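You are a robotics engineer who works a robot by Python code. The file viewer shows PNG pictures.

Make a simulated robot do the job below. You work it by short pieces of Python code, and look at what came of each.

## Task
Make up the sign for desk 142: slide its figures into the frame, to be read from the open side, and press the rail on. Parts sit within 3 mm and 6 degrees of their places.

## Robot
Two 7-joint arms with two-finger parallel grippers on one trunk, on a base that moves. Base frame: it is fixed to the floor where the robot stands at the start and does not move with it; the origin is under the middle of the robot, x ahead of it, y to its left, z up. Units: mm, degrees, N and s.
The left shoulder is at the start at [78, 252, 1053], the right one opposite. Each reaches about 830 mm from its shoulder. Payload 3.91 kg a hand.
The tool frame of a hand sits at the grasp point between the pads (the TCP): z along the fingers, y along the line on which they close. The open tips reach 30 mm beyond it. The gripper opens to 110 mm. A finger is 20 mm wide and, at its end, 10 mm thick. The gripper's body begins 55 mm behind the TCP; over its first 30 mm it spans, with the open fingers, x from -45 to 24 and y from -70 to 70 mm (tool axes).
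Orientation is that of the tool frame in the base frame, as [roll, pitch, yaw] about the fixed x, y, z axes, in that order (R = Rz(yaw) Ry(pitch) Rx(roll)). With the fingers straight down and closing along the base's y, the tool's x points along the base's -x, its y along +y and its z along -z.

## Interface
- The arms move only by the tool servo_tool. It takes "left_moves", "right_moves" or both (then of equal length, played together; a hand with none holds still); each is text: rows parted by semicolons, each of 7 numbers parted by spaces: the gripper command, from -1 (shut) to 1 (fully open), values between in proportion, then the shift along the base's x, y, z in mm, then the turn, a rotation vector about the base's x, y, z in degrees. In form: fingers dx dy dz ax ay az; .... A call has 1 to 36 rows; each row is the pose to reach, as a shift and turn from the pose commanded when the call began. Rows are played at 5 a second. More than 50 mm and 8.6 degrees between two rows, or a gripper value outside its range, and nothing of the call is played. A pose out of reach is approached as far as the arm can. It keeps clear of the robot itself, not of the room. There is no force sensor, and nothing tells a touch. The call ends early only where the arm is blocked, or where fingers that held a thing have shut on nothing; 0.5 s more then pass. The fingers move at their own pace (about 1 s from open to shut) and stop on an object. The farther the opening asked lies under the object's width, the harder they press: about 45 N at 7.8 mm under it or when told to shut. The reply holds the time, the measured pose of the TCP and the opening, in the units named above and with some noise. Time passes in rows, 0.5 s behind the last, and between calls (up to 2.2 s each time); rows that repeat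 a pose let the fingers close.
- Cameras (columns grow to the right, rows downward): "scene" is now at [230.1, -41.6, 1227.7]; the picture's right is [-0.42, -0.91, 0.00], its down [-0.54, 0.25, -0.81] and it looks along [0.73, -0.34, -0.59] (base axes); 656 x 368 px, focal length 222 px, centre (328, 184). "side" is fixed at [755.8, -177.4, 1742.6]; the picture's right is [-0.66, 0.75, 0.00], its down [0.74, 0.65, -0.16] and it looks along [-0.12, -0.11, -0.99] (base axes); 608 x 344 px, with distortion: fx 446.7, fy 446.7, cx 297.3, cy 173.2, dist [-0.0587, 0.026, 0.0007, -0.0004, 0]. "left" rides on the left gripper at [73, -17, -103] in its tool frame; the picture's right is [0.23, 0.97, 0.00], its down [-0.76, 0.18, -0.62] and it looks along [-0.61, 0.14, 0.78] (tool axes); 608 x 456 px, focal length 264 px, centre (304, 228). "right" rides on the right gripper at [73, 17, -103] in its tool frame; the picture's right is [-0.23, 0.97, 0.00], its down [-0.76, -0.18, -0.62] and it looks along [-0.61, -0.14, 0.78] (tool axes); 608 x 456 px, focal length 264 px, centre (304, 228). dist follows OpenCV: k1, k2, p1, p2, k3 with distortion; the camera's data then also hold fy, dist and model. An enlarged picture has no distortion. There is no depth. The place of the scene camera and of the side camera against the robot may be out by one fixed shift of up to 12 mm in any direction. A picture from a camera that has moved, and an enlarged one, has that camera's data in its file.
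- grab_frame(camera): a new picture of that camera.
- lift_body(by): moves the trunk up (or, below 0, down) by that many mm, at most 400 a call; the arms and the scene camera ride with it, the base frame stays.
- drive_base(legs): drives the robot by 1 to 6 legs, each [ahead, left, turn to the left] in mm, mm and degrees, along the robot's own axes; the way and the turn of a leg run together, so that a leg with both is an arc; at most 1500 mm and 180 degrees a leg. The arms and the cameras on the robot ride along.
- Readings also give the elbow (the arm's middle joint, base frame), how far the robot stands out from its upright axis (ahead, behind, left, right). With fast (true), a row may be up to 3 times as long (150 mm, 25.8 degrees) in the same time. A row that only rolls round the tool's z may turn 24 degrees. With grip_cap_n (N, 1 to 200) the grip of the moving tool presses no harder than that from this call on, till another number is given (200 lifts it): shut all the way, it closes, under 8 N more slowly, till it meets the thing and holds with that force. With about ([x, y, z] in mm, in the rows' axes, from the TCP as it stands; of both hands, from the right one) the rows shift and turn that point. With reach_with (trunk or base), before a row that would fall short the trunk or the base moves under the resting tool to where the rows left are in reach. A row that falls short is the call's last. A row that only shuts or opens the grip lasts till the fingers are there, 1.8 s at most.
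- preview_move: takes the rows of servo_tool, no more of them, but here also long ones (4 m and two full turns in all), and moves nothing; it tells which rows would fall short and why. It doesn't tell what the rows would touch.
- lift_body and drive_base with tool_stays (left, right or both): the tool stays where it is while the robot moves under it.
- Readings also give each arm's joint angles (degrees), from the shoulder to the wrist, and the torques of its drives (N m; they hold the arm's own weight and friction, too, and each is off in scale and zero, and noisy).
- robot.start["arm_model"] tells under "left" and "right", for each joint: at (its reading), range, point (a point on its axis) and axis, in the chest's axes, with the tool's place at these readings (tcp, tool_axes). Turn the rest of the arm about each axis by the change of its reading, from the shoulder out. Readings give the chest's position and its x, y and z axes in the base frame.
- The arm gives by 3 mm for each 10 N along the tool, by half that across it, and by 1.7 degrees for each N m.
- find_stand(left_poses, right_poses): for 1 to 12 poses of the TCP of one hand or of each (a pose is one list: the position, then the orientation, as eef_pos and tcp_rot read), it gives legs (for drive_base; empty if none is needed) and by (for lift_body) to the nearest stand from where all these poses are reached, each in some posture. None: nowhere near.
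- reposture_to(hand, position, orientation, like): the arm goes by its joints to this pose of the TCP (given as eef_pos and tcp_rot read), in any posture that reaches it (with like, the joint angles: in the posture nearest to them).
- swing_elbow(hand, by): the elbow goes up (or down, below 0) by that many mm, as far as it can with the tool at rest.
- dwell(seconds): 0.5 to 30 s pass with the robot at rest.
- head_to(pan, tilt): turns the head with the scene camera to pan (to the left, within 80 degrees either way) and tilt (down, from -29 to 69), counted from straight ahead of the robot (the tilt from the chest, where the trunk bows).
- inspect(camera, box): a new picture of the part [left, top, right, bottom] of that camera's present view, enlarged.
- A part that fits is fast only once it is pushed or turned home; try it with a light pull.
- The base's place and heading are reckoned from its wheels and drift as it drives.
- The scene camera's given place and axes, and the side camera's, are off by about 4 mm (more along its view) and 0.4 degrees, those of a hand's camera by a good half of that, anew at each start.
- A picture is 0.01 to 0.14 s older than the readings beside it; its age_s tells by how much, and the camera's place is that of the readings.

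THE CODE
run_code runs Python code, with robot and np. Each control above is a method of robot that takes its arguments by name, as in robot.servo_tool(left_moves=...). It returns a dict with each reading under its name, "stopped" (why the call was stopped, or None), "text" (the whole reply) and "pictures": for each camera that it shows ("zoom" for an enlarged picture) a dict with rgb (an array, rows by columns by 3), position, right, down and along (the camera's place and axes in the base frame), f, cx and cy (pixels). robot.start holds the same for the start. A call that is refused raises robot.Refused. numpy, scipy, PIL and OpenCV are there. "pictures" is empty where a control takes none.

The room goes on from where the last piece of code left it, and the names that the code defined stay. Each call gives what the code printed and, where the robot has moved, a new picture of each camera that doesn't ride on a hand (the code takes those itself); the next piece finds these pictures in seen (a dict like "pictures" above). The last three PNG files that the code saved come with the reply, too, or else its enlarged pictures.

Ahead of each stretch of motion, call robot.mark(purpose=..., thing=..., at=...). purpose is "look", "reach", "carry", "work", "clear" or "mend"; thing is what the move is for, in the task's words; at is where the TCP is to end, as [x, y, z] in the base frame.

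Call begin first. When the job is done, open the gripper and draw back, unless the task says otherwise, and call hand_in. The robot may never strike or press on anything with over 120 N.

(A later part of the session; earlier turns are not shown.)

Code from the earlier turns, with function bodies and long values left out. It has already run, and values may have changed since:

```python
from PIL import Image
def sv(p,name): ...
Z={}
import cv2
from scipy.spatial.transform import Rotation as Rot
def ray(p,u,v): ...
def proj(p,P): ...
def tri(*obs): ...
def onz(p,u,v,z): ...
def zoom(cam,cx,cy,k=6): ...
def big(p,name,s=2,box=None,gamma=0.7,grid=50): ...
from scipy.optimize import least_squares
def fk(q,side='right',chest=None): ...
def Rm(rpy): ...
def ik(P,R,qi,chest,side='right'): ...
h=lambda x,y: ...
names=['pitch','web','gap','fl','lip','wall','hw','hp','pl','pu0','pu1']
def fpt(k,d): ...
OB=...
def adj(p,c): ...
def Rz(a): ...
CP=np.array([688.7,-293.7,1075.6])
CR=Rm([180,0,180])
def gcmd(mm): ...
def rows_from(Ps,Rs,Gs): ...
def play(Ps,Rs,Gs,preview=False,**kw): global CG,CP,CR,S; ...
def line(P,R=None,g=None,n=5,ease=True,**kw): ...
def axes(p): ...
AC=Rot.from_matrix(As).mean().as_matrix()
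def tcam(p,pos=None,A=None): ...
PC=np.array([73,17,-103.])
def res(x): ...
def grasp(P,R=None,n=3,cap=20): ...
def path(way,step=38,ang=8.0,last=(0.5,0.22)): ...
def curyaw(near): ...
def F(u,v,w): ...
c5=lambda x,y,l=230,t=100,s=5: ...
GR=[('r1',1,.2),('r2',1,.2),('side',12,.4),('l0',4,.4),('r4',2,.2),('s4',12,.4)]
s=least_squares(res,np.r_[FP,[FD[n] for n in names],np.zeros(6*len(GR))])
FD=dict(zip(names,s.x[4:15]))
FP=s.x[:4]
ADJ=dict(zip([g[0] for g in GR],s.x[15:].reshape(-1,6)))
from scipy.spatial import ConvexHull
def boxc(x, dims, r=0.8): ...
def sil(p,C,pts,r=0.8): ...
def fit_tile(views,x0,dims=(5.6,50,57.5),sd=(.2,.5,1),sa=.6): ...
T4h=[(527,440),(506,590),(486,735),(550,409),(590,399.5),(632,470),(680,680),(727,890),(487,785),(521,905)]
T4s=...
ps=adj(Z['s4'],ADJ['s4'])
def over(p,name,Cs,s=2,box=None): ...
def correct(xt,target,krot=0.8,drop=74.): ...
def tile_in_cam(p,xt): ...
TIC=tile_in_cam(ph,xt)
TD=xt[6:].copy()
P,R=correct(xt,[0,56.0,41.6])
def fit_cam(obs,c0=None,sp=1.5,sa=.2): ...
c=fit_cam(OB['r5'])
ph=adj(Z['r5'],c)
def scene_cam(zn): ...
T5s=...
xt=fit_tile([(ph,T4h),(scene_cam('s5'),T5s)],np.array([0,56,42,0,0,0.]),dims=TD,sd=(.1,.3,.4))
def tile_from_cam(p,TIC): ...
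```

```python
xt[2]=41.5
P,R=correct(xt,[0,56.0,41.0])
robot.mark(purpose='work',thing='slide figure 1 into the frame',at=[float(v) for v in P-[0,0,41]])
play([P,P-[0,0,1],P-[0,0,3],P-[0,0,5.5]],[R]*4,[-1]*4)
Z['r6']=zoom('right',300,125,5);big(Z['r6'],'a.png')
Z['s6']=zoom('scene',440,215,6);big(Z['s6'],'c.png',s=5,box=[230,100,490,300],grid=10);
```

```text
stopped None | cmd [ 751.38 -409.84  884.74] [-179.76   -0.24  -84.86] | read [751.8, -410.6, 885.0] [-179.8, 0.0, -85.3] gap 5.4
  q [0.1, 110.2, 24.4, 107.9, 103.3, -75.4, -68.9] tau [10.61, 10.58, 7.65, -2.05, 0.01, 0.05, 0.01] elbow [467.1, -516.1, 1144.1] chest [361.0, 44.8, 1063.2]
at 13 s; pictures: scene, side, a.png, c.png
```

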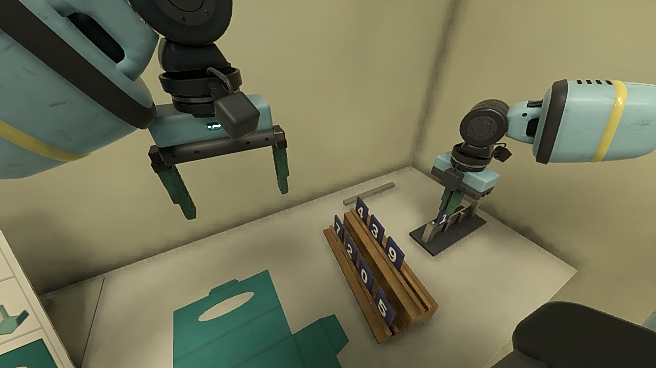

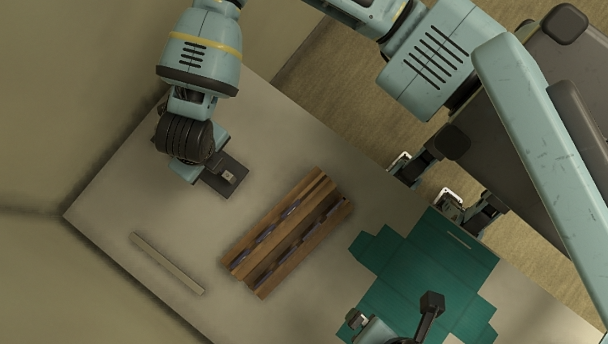

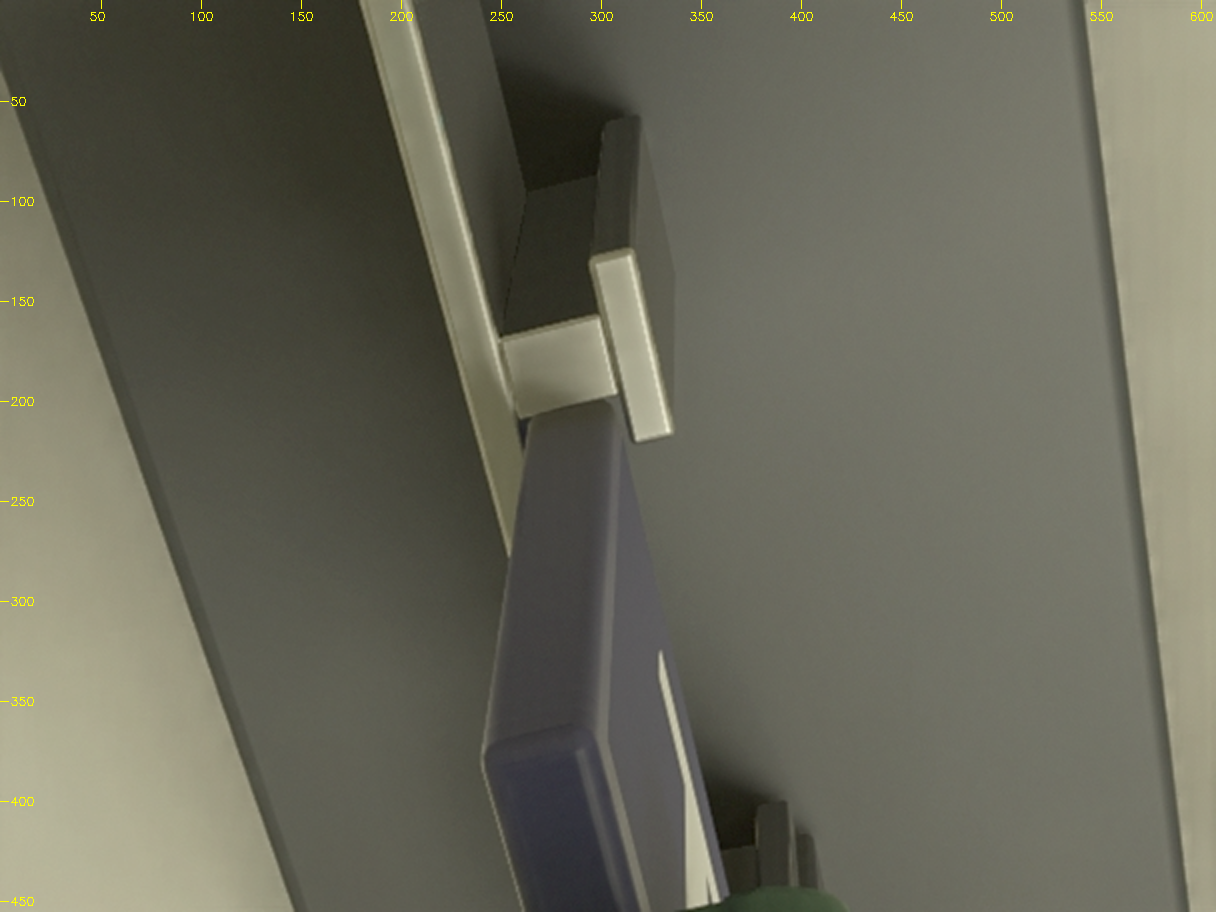

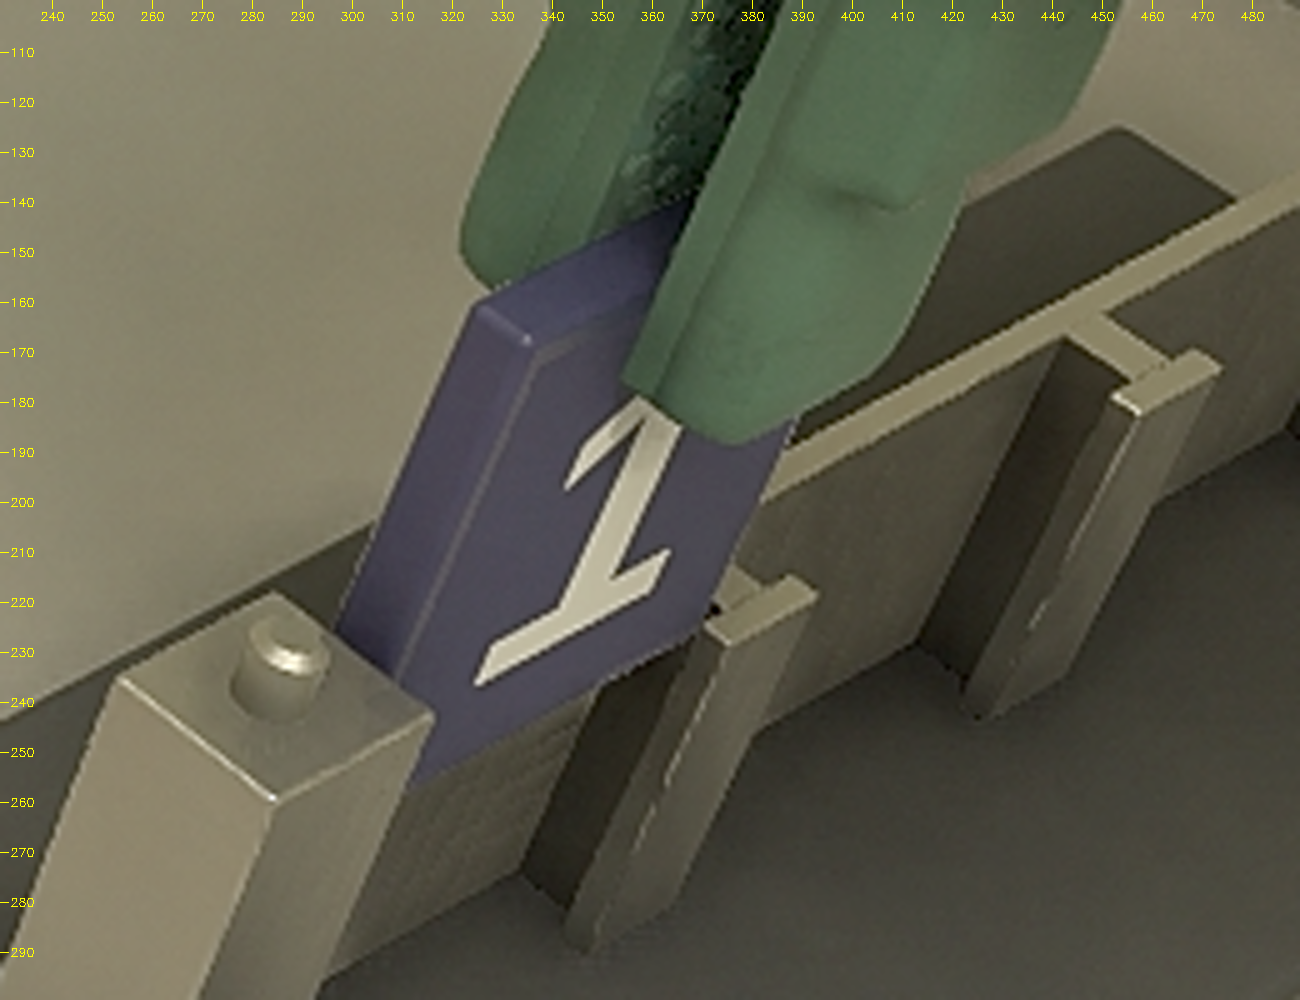

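```python
OB['r6']=[('r6',{'T1:mr':(589,257),'T1:nr':(633,247),'T1:nl':(674,434),'T1:ml':(635,444),'T1:ir':(599,314),'T1:il':(617,394),'T1:br':(501,338),'T1:bl':(521,419),'T1:br0':(526,191),'T1:mr0':(604,122),'T1:nr0':(640,114),'EL:mi0':(757,806),'EL:ni0':(788,799)})]
c=fit_cam(OB['r6']);ph=adj(Z['r6'],c)
T6s=[c5(*k) for k in [(462,322),(400,463),(340,606),(505,283),(580,246),(670,203),(420,779),(550,709),(680,642),(722,574),(765,490),(792,428)]]
xt=fit_tile([(ph,T4h),(scene_cam('s6'),T6s)],np.array([0,56,37,0,0,0.]),dims=TD,sd=(.1,.3,.4))
print(tile_from_cam(ph,TIC))
```

```text
cam [ 1.25 -1.85  0.39 -0.13 -0.22 -0.13] rms 1.0 max 2.8
tile [ 0.3  55.67 36.82  0.08 -0.11 -0.3   5.88 49.38 56.78] 
  sd [0.06 0.16 0.3  0.22 0.1  0.13 0.07 0.26 0.31] res [ 0.2 -0.8  0.3  0.1 -0.2 -0.5  0.4 -0.  -0.6  0.1  0.1  1.1  0.7 -0.7  0.4  0.5 -1.3 -0.2  0.2  0.3 -0.1 -0.9 -0.9 -0.5  0.8 -1.5 -0.3 -0.7]
[ 0.23 55.64 37.33  0.09 -0.12 -0.32]
at 13 s; pictures: none, as the robot has not moved
```

```python
P=CP+Rz(FP[3])@np.array([-0.2,0.25,-36.5])
line(P,n=7)
Z['r7']=zoom('right',300,150,4);big(Z['r7'],'a.png')
Z['s7']=zoom('scene',440,215,6);big(Z['s7'],'c.png',s=5,box=[200,150,460,350],grid=10);
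```

```text
stopped None | cmd [ 751.16 -409.61  848.24] [-179.76   -0.24  -84.86] | read [750.5, -410.3, 848.9] [-179.6, -0.1, -85.2] gap 5.4
  q [-4.6, 110.5, 23.3, 108.3, 100.8, -70.0, -67.9] tau [10.18, 9.52, 7.39, -1.52, 0.25, 0.16, -0.04] elbow [474.2, -517.9, 1133.7] chest [361.0, 44.7, 1063.2]
at 15 s; pictures: scene, side, a.png, c.png
```

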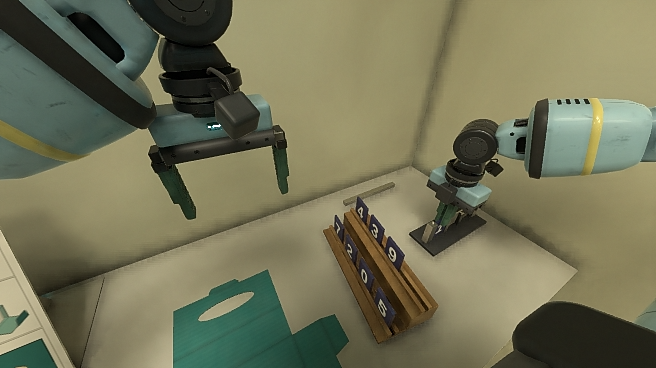

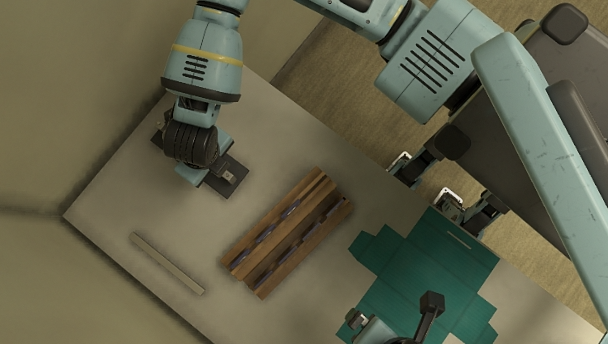

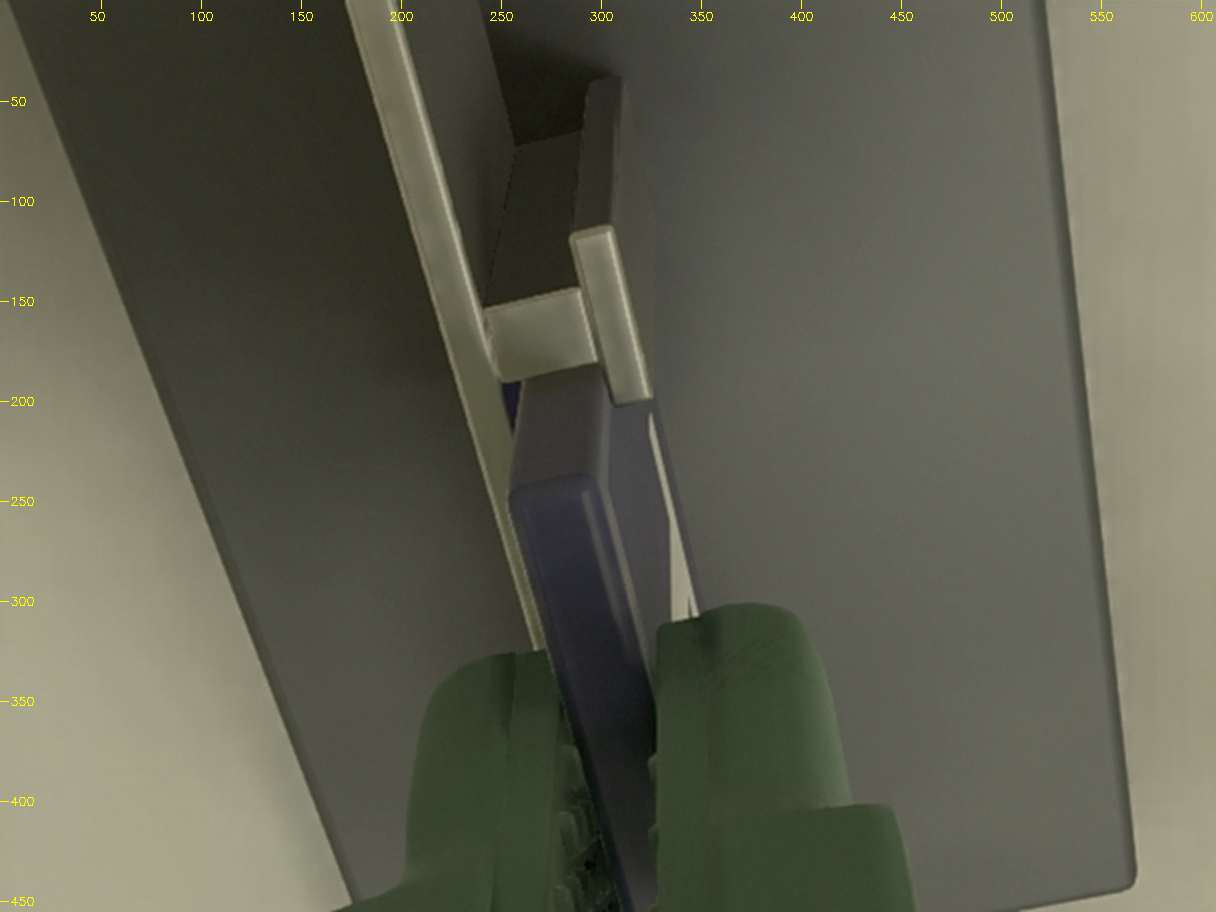

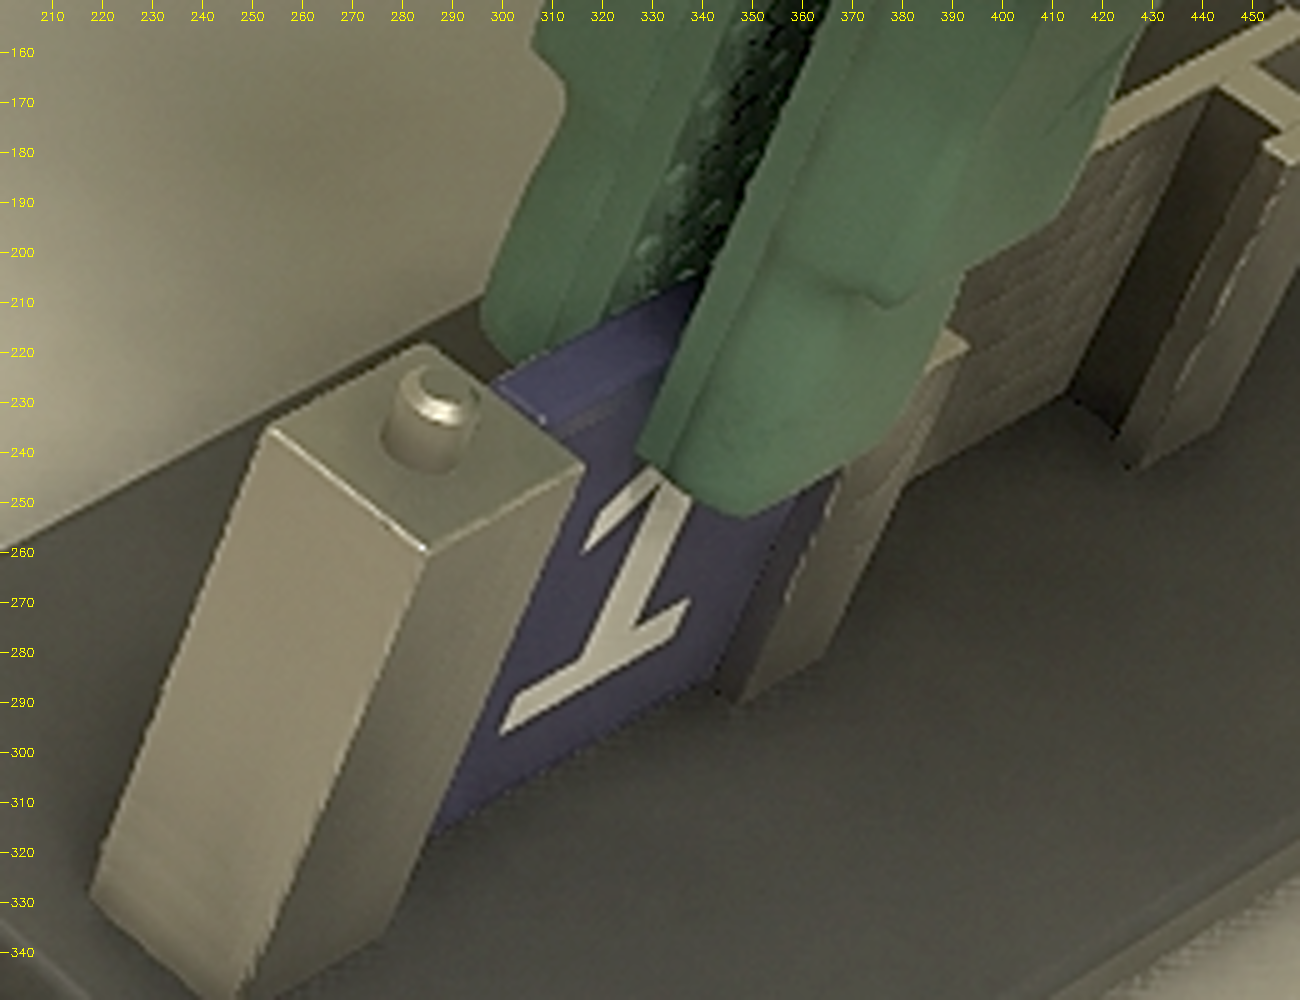

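```python
P1=CP.copy();R1p=CR.copy()
Z['d_4']=zoom('side',268,252,5);big(Z['d_4'],'a.png')
Z['d_rail']=zoom('side',167,263,4.5);big(Z['d_rail'],'b.png')
Z['s_rail2']=zoom('scene',370,194,6);big(Z['s_rail2'],'c.png');
```

```text
at 15 s; pictures: a.png, b.png, c.png
```

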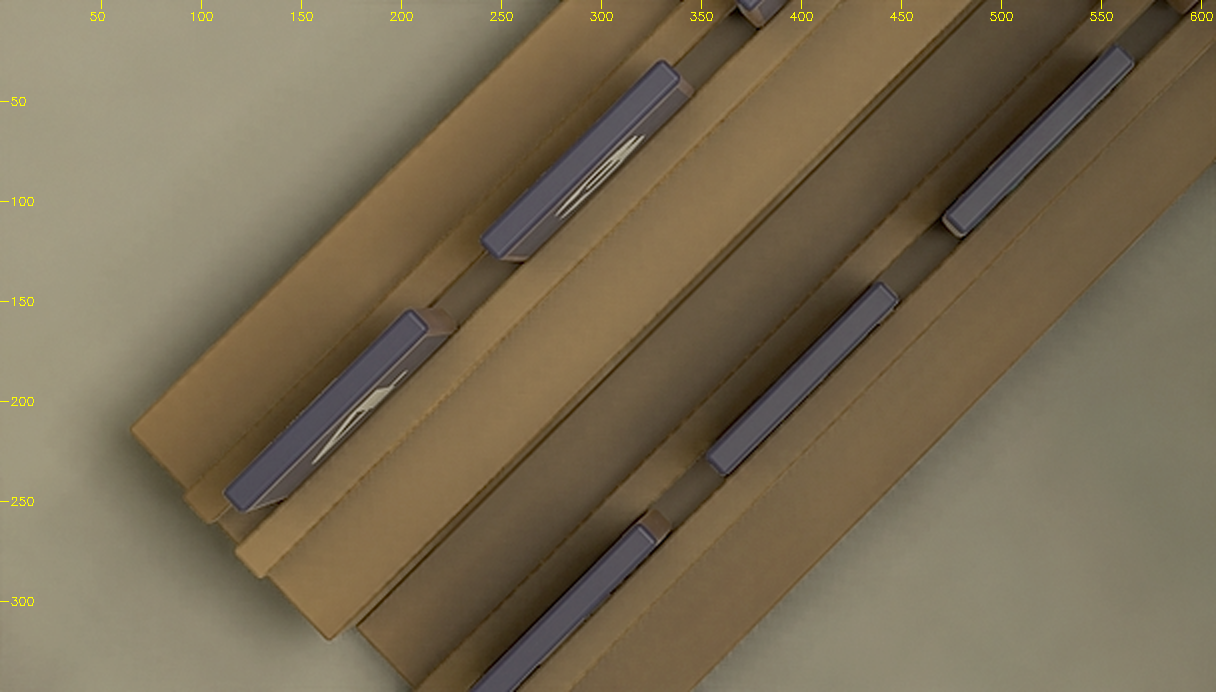

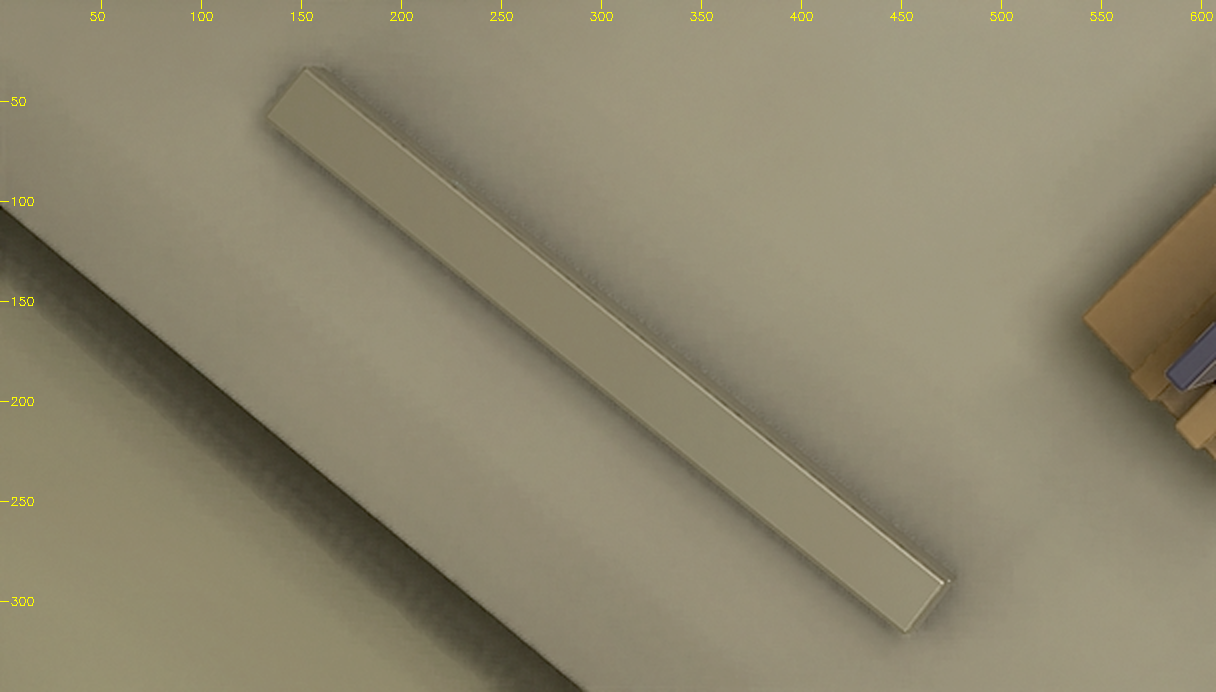

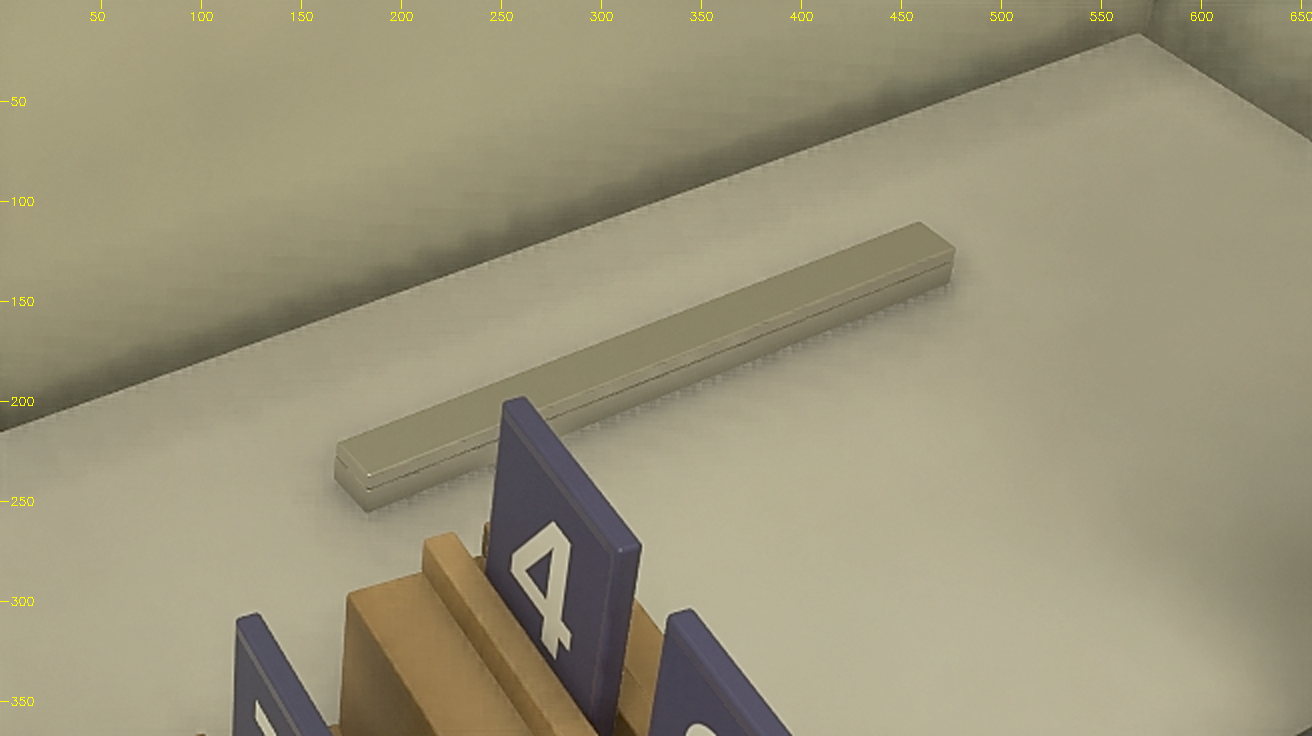

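```python
def top(zn,pts,z):
    t=np.array([onz(adj(Z[zn],ADJ['side']),x/2,y/2,z) for x,y in pts]);d=(t[2]+t[3]-t[0]-t[1])/2
    return t.mean(0),np.degrees(np.arctan2(d[1],d[0])),np.linalg.norm(d)
t1=top('d_1',[(820,101),(843,123),(632,334),(608,311)],866)
t4=top('d_4',[(411,307),(430,326),(242,514),(222,494)],866)
t2=top('d_4',[(882,280),(901,299),(723,477),(705,458)],826)
print(t1,t4,t2)
G1=np.array([647.9,-226.9,884.3]);G4=G1+t4[0]-t1[0];G2=G1+t2[0]-t1[0];print(G4,G2)
g=gcmd(26)
def release_and_go(way):
    Ps,Rs,Gs=path(way);Gs=[way[0][2]]*len(Gs) if len({w[2] for w in way})==1 else [max(x,way[0][2]) for x in Gs]
    return [CP.copy()]+Ps,[CR.copy()]+Rs,[way[0][2]]+Gs
pl=release_and_go([([CP[0],CP[1],915],curyaw(270),g),([G4[0],G4[1],926],176.4,g),([G4[0],G4[1],914],176.4,g)])
print(np.array(pl[0]))
play(*pl,preview=True)
robot.mark(purpose='reach',thing='figure 4',at=[float(G4[0]),float(G4[1]),914])
play(*pl)
Z['r8']=zoom('right',303,172,3.5);big(Z['r8'],'a.png');
```

```text
(array([ 649.16, -227.18,  866.  ]), np.float64(-3.314291641422689), np.float64(49.471055176441446)) (array([ 852.43, -239.64,  866.  ]), np.float64(-3.3258290642263275), np.float64(50.046106703901955)) (array([ 788.21, -175.57,  826.  ]), np.float64(-3.5590934020460105), np.float64(50.02666817813741))
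[ 851.16 -239.37  884.3 ] [ 786.94 -175.3   844.3 ]
[[ 751.16 -409.61  848.24]
 [ 751.16 -409.61  858.47]
 [ 751.16 -409.61  875.22]
 [ 751.84 -408.44  902.53]
 [ 759.72 -395.04  915.58]
 [ 767.72 -381.41  916.82]
 [ 775.72 -367.79  917.7 ]
 [ 783.72 -354.17  918.58]
 [ 791.72 -340.55  919.46]
 [ 799.73 -326.93  920.34]
 [ 807.73 -313.31  921.22]
 [ 815.73 -299.68  922.1 ]
 [ 823.73 -286.06  922.98]
 [ 831.74 -272.44  923.86]
 [ 839.74 -258.82  924.74]
 [ 847.46 -245.68  925.59]
 [ 851.16 -239.38  920.39]
 [ 851.16 -239.37  914.  ]]
every row is in reach
stopped None | cmd [ 851.16 -239.37  914.  ] [180.    0.  176.4] | read [851.0, -239.4, 914.4] [-179.8, -0.1, 176.5] gap 25.9
  q [-22.7, 138.9, 48.2, 94.9, 115.0, -72.4, 43.8] tau [17.27, 2.88, 6.87, -3.25, 0.07, 0.07, -0.06] elbow [607.2, -408.2, 1184.0] chest [361.0, 44.7, 1063.0]
at 19 s; pictures: scene, side, a.png
```

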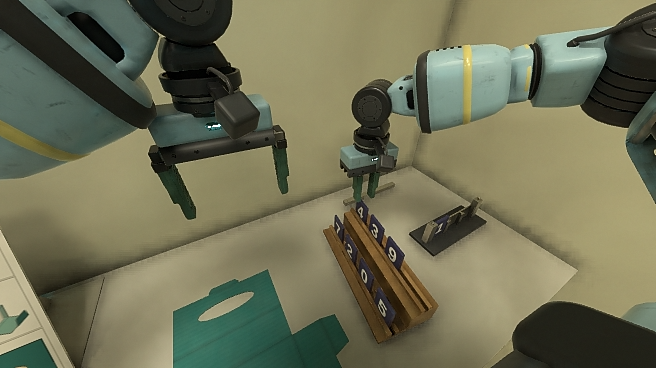

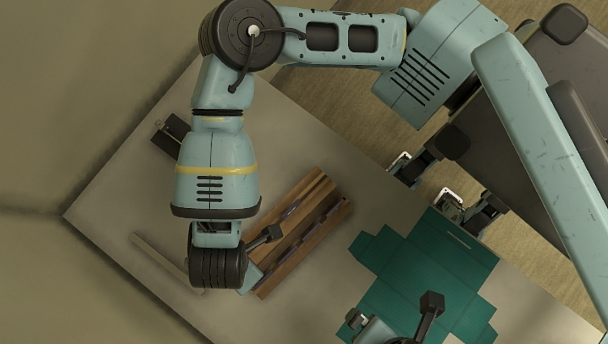

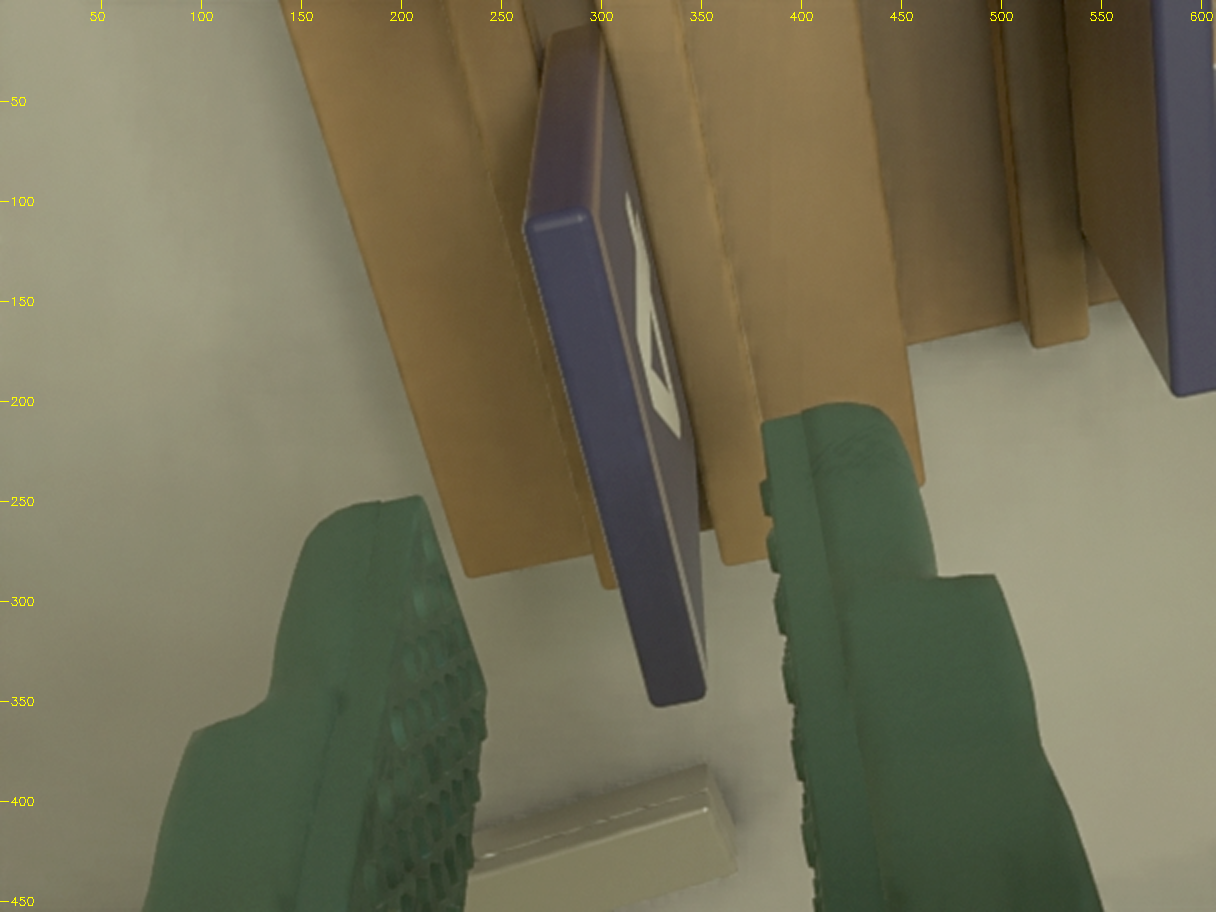

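```python
def intool(zn,pts,W=49.6):
    from scipy.optimize import brentq
    def T(z): return np.array([onz(tcam(Z[zn]),x/2,y/2,z) for x,y in pts])
    z=brentq(lambda z:np.linalg.norm(T(z)[:2].mean(0)-T(z)[2:].mean(0))-W,0,150);t=T(z);d=t[:2].mean(0)-t[2:].mean(0)
    print(t.mean(0),'yaw',np.degrees(np.arctan2(d[1],d[0])).round(2));return t.mean(0)
a1=intool('r2_1',[(495,190),(563,175),(688,679),(628,690)])
a4=intool('r8',[(524,221),(591,206),(708,697),(650,709)])
print(Z['r8']['position']-CR@PC)
Z['r8rail']=zoom('right',290,232,6)
```

```text
[-0.41 -0.79 46.03] yaw 0.1
[-3.03 -0.14 47.48] yaw 0.36
[ 850.79 -238.55  912.9 ]
at 19 s; pictures: 070_zoom.png
```

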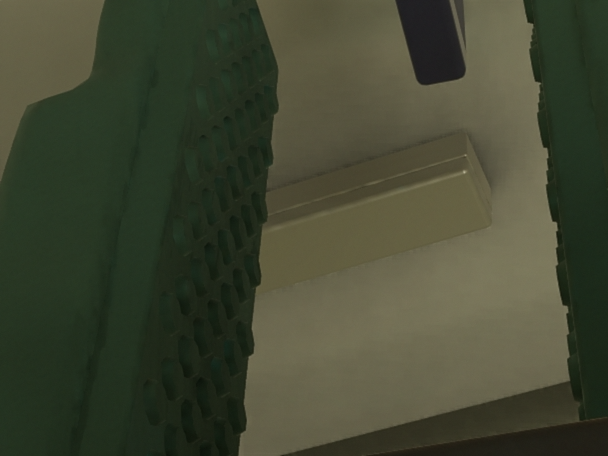

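```python
G=CP+[1.2,0.2,-30.5]
robot.mark(purpose='reach',thing='figure 4',at=[float(v) for v in G])
grasp(G,Rm([180,0,176.3]))
Z['r9']=zoom('right',300,175,3);big(Z['r9'],'a.png');
```

```text
stopped None | cmd [ 852.36 -239.17  883.5 ] [180.    0.  176.3] | read [850.5, -239.8, 884.2] [179.9, 0.2, 176.1] gap 5.2
  q [-25.2, 138.9, 46.9, 95.7, 112.9, -68.4, 45.0] tau [16.92, 2.71, 6.82, -3.05, 0.14, -0.01, -0.03] elbow [615.3, -408.8, 1175.1] chest [361.0, 44.8, 1063.0]
at 22 s; pictures: scene, side, a.png
```

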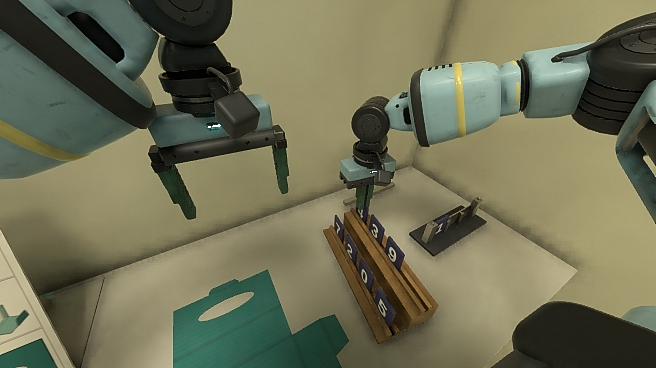

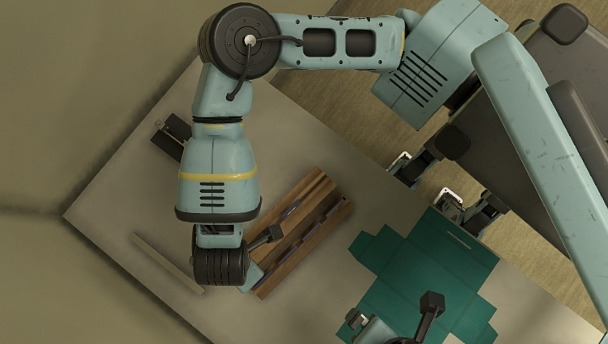

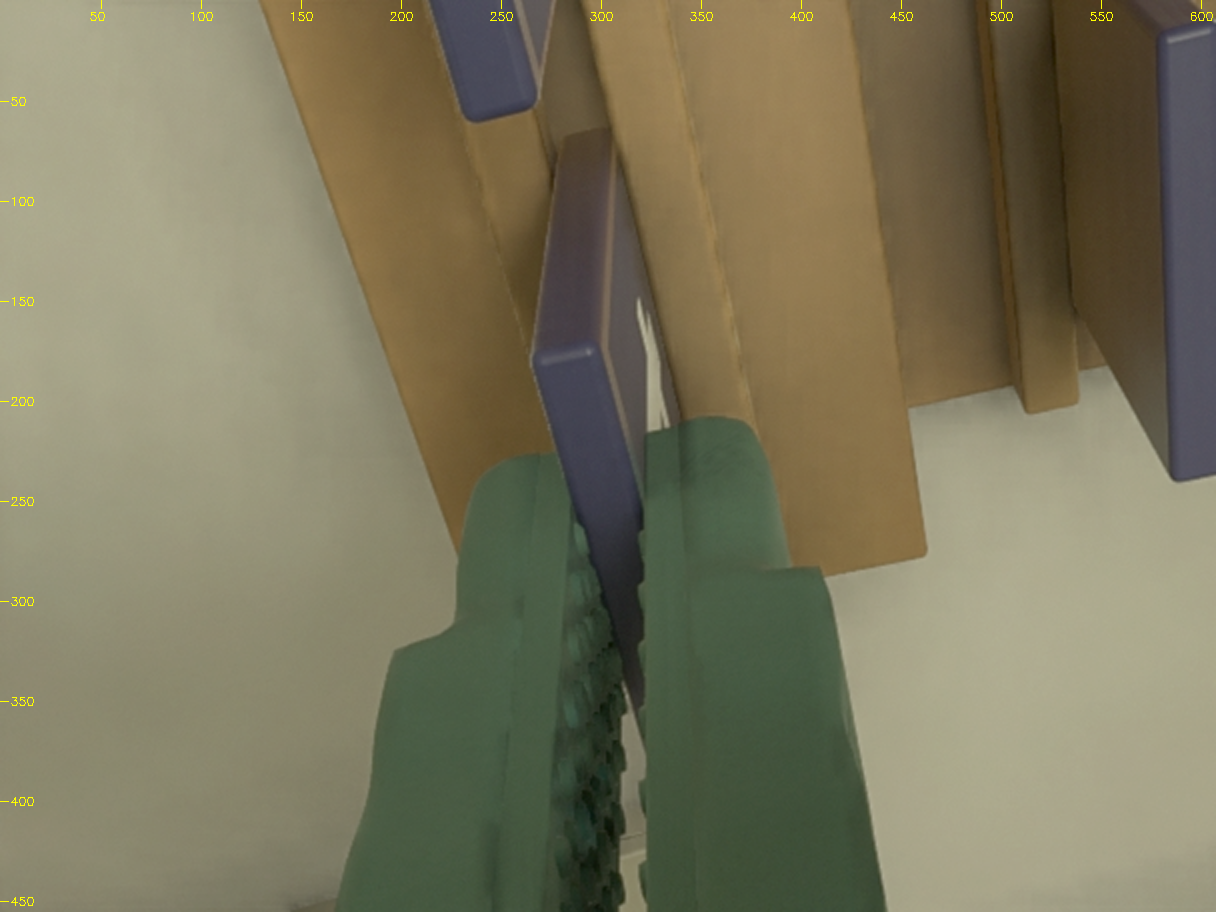

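```python
RP=Rz(0.15)@R1p; YP=360+np.degrees(np.arctan2(RP[1,0],RP[0,0]))
def with_tilt(pl,Rend):
    Ps,Rs,Gs=pl;d=Rot.from_matrix(Rend@Rs[-1].T).as_rotvec();n=len(Rs)
    return Ps,[Rot.from_rotvec(d*np.clip((i-1)/(n-5),0,1)).as_matrix()@r for i,r in enumerate(Rs)],Gs
H=P1+Rz(FP[3])@np.array([-0.2,-56.3,0]);H[2]=892.3
pl=with_tilt(path([([CP[0],CP[1],940],176.3,-1),([H[0],H[1],934],YP,-1),(H,YP,-1)]),RP)
robot.mark(purpose='carry',thing='figure 4',at=[float(v) for v in H])
play(*pl)
Z['r10']=zoom('right',300,125,5);big(Z['r10'],'a.png')
Z['r10b']=zoom('right',290,45,5);big(Z['r10b'],'b.png')
Z['s10']=zoom('scene',440,215,6);big(Z['s10'],'c.png',s=5,box=[290,60,550,260],grid=10);
```

```text
stopped None | cmd [ 755.79 -465.72  892.3 ] [-179.76   -0.24  -84.71] | read [754.7, -467.5, 891.8] [-179.9, -0.1, -84.8] gap 5.2
  q [-11.8, 101.4, 42.8, 99.6, 97.5, -86.2, -78.1] tau [10.48, 9.43, 7.94, -1.37, 0.0, 0.04, 0.0] elbow [452.3, -528.4, 1097.1] chest [361.0, 44.8, 1063.0]
at 26 s; pictures: scene, side, a.png, b.png, c.png
```

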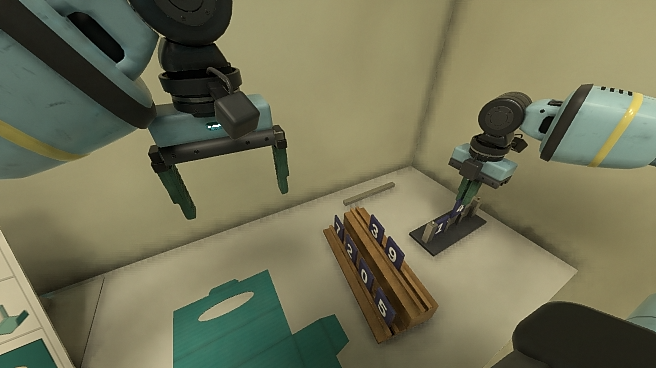

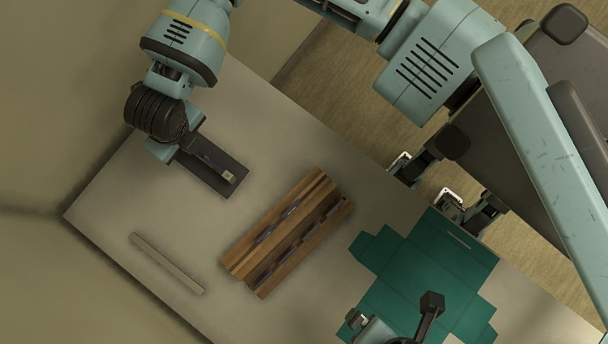

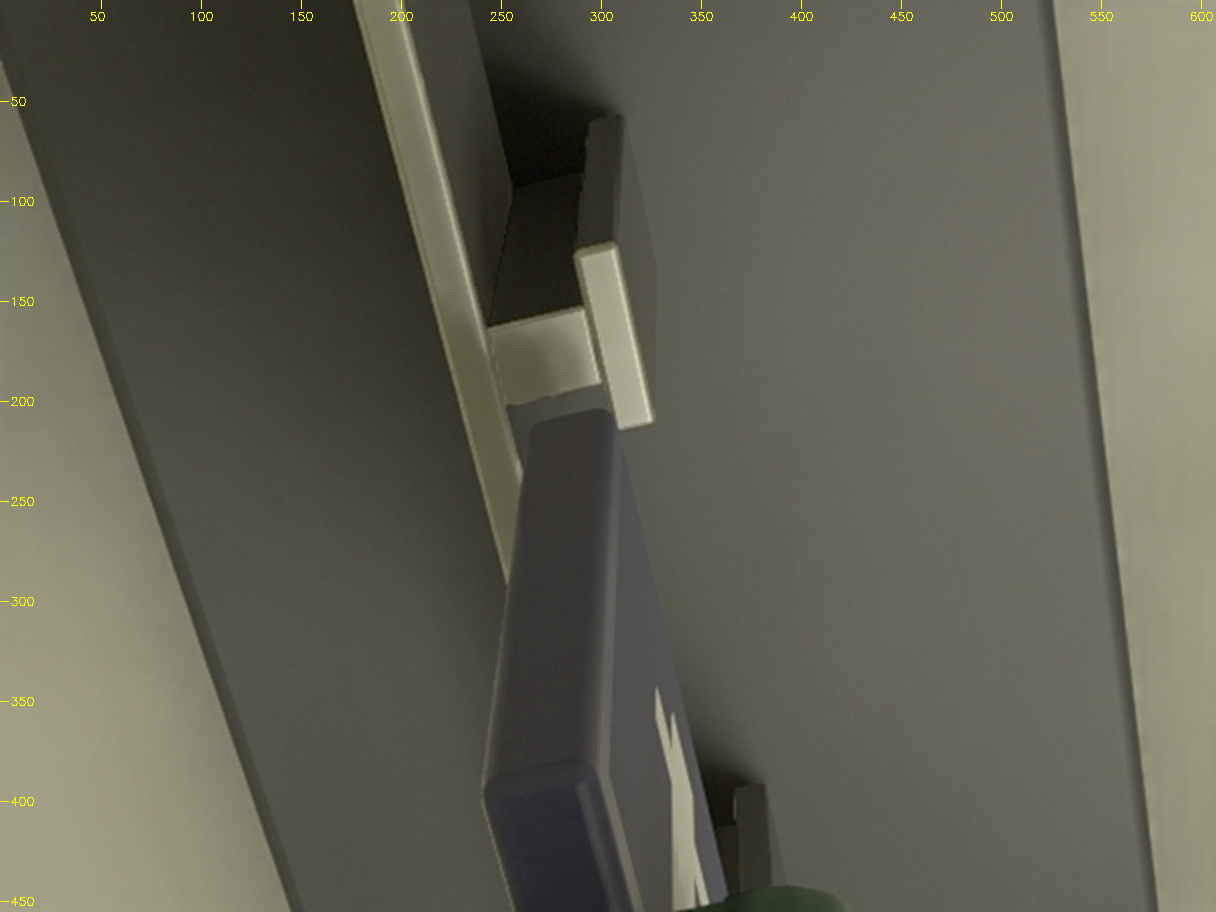

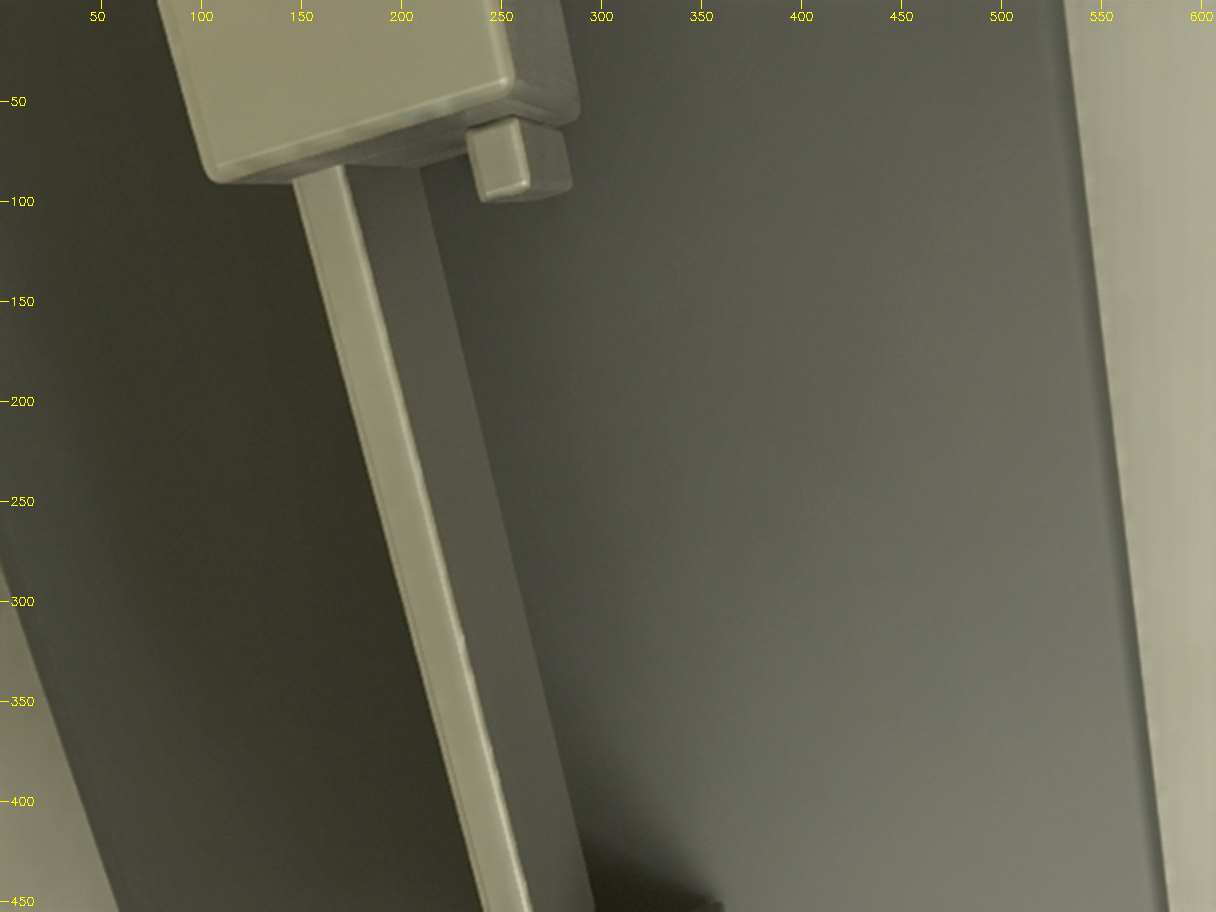

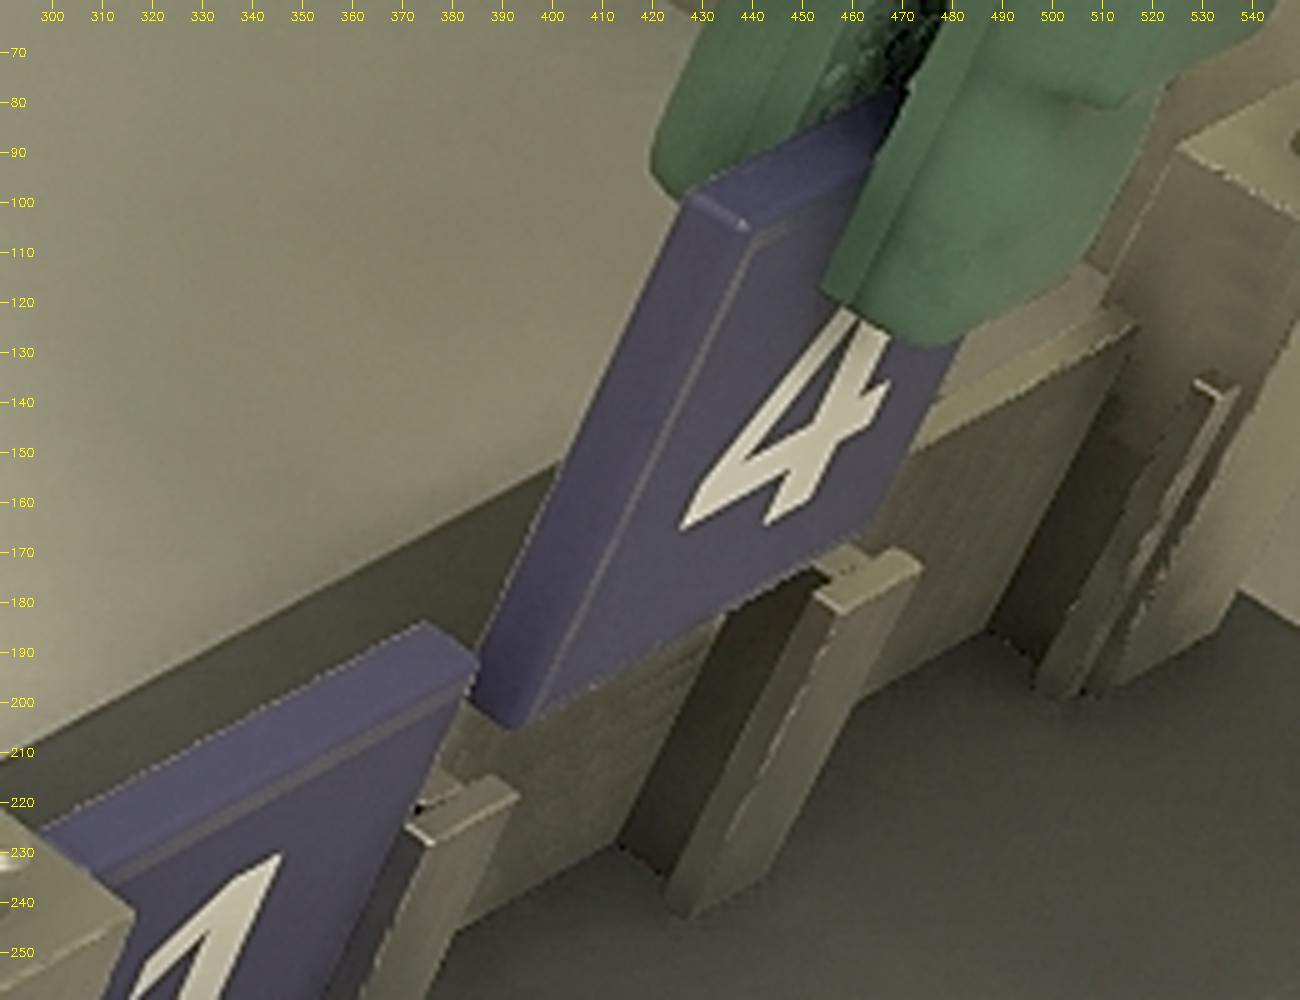

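```python
OB['r10']=[('r10',{'T2:mr':(573,251),'T2:nr':(616,240),'T2:nl':(655,422),'T2:ml':(618,431),'T2:ir':(584,305),'T2:il':(602,383),'T2:br':(488,328),'T2:bl':(508,406),'T2:br0':(513,188),'T2:mr0':(588,122),'T2:nr0':(624,112),'T1:mr0':(733,789),'T1:nr0':(764,782)}),
('r10b',{'ER:mo':(465,130),'ER:no':(518,115),'ER:ni':(533,190),'ER:mi':(481,205),'ER:bo0':(420,167),'PR:nl':(517,91),'PR:fl':(208,188)})]
c=fit_cam(OB['r10']);ph=adj(Z['r10'],c)
T10h=[(529,450),(507,600),(484,770),(552,418),(592,408.5),(632,478),(680,686),(726,888),(486,820),(511,905)]
T10s=[c5(*k,290,60) for k in [(675,215),(580,425),(485,640),(715,177),(790,140),(865,104),(535,720),(680,638),(830,554),(882,507),(920,427),(955,350),(490,717)]]
xt=fit_tile([(ph,T10h),(scene_cam('s10'),T10s)],np.array([0,0,43,0,0,0.]),dims=(5.87,49.5,56.75),sd=(.1,.3,.4))
TIC=tile_in_cam(ph,xt);print(PC+AC@TIC[0])
```

```text
cam [ 0.51 -1.63  1.05 -0.15 -0.26 -0.03] rms 1.46 max 5.8
tile [-1.62 -1.3  45.68 -0.56  0.42  0.25  5.8  49.29 56.86] 
  sd [0.06 0.13 0.25 0.22 0.1  0.13 0.07 0.26 0.29] res [-0.7 -0.7  0.3 -0.9  0.7  0.4 -0.5  0.  -0.8  0.3  0.2  0.7  0.3 -0.6  0.9  0.7 -1.5 -0.6 -0.1  0.4 -0.4 -1.5 -1.  -0.7 -0.1 -0.5 -0.5 -0.9  0.4]
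[-1.68 -0.03 75.35]
at 26 s; pictures: none, as the robot has not moved
```

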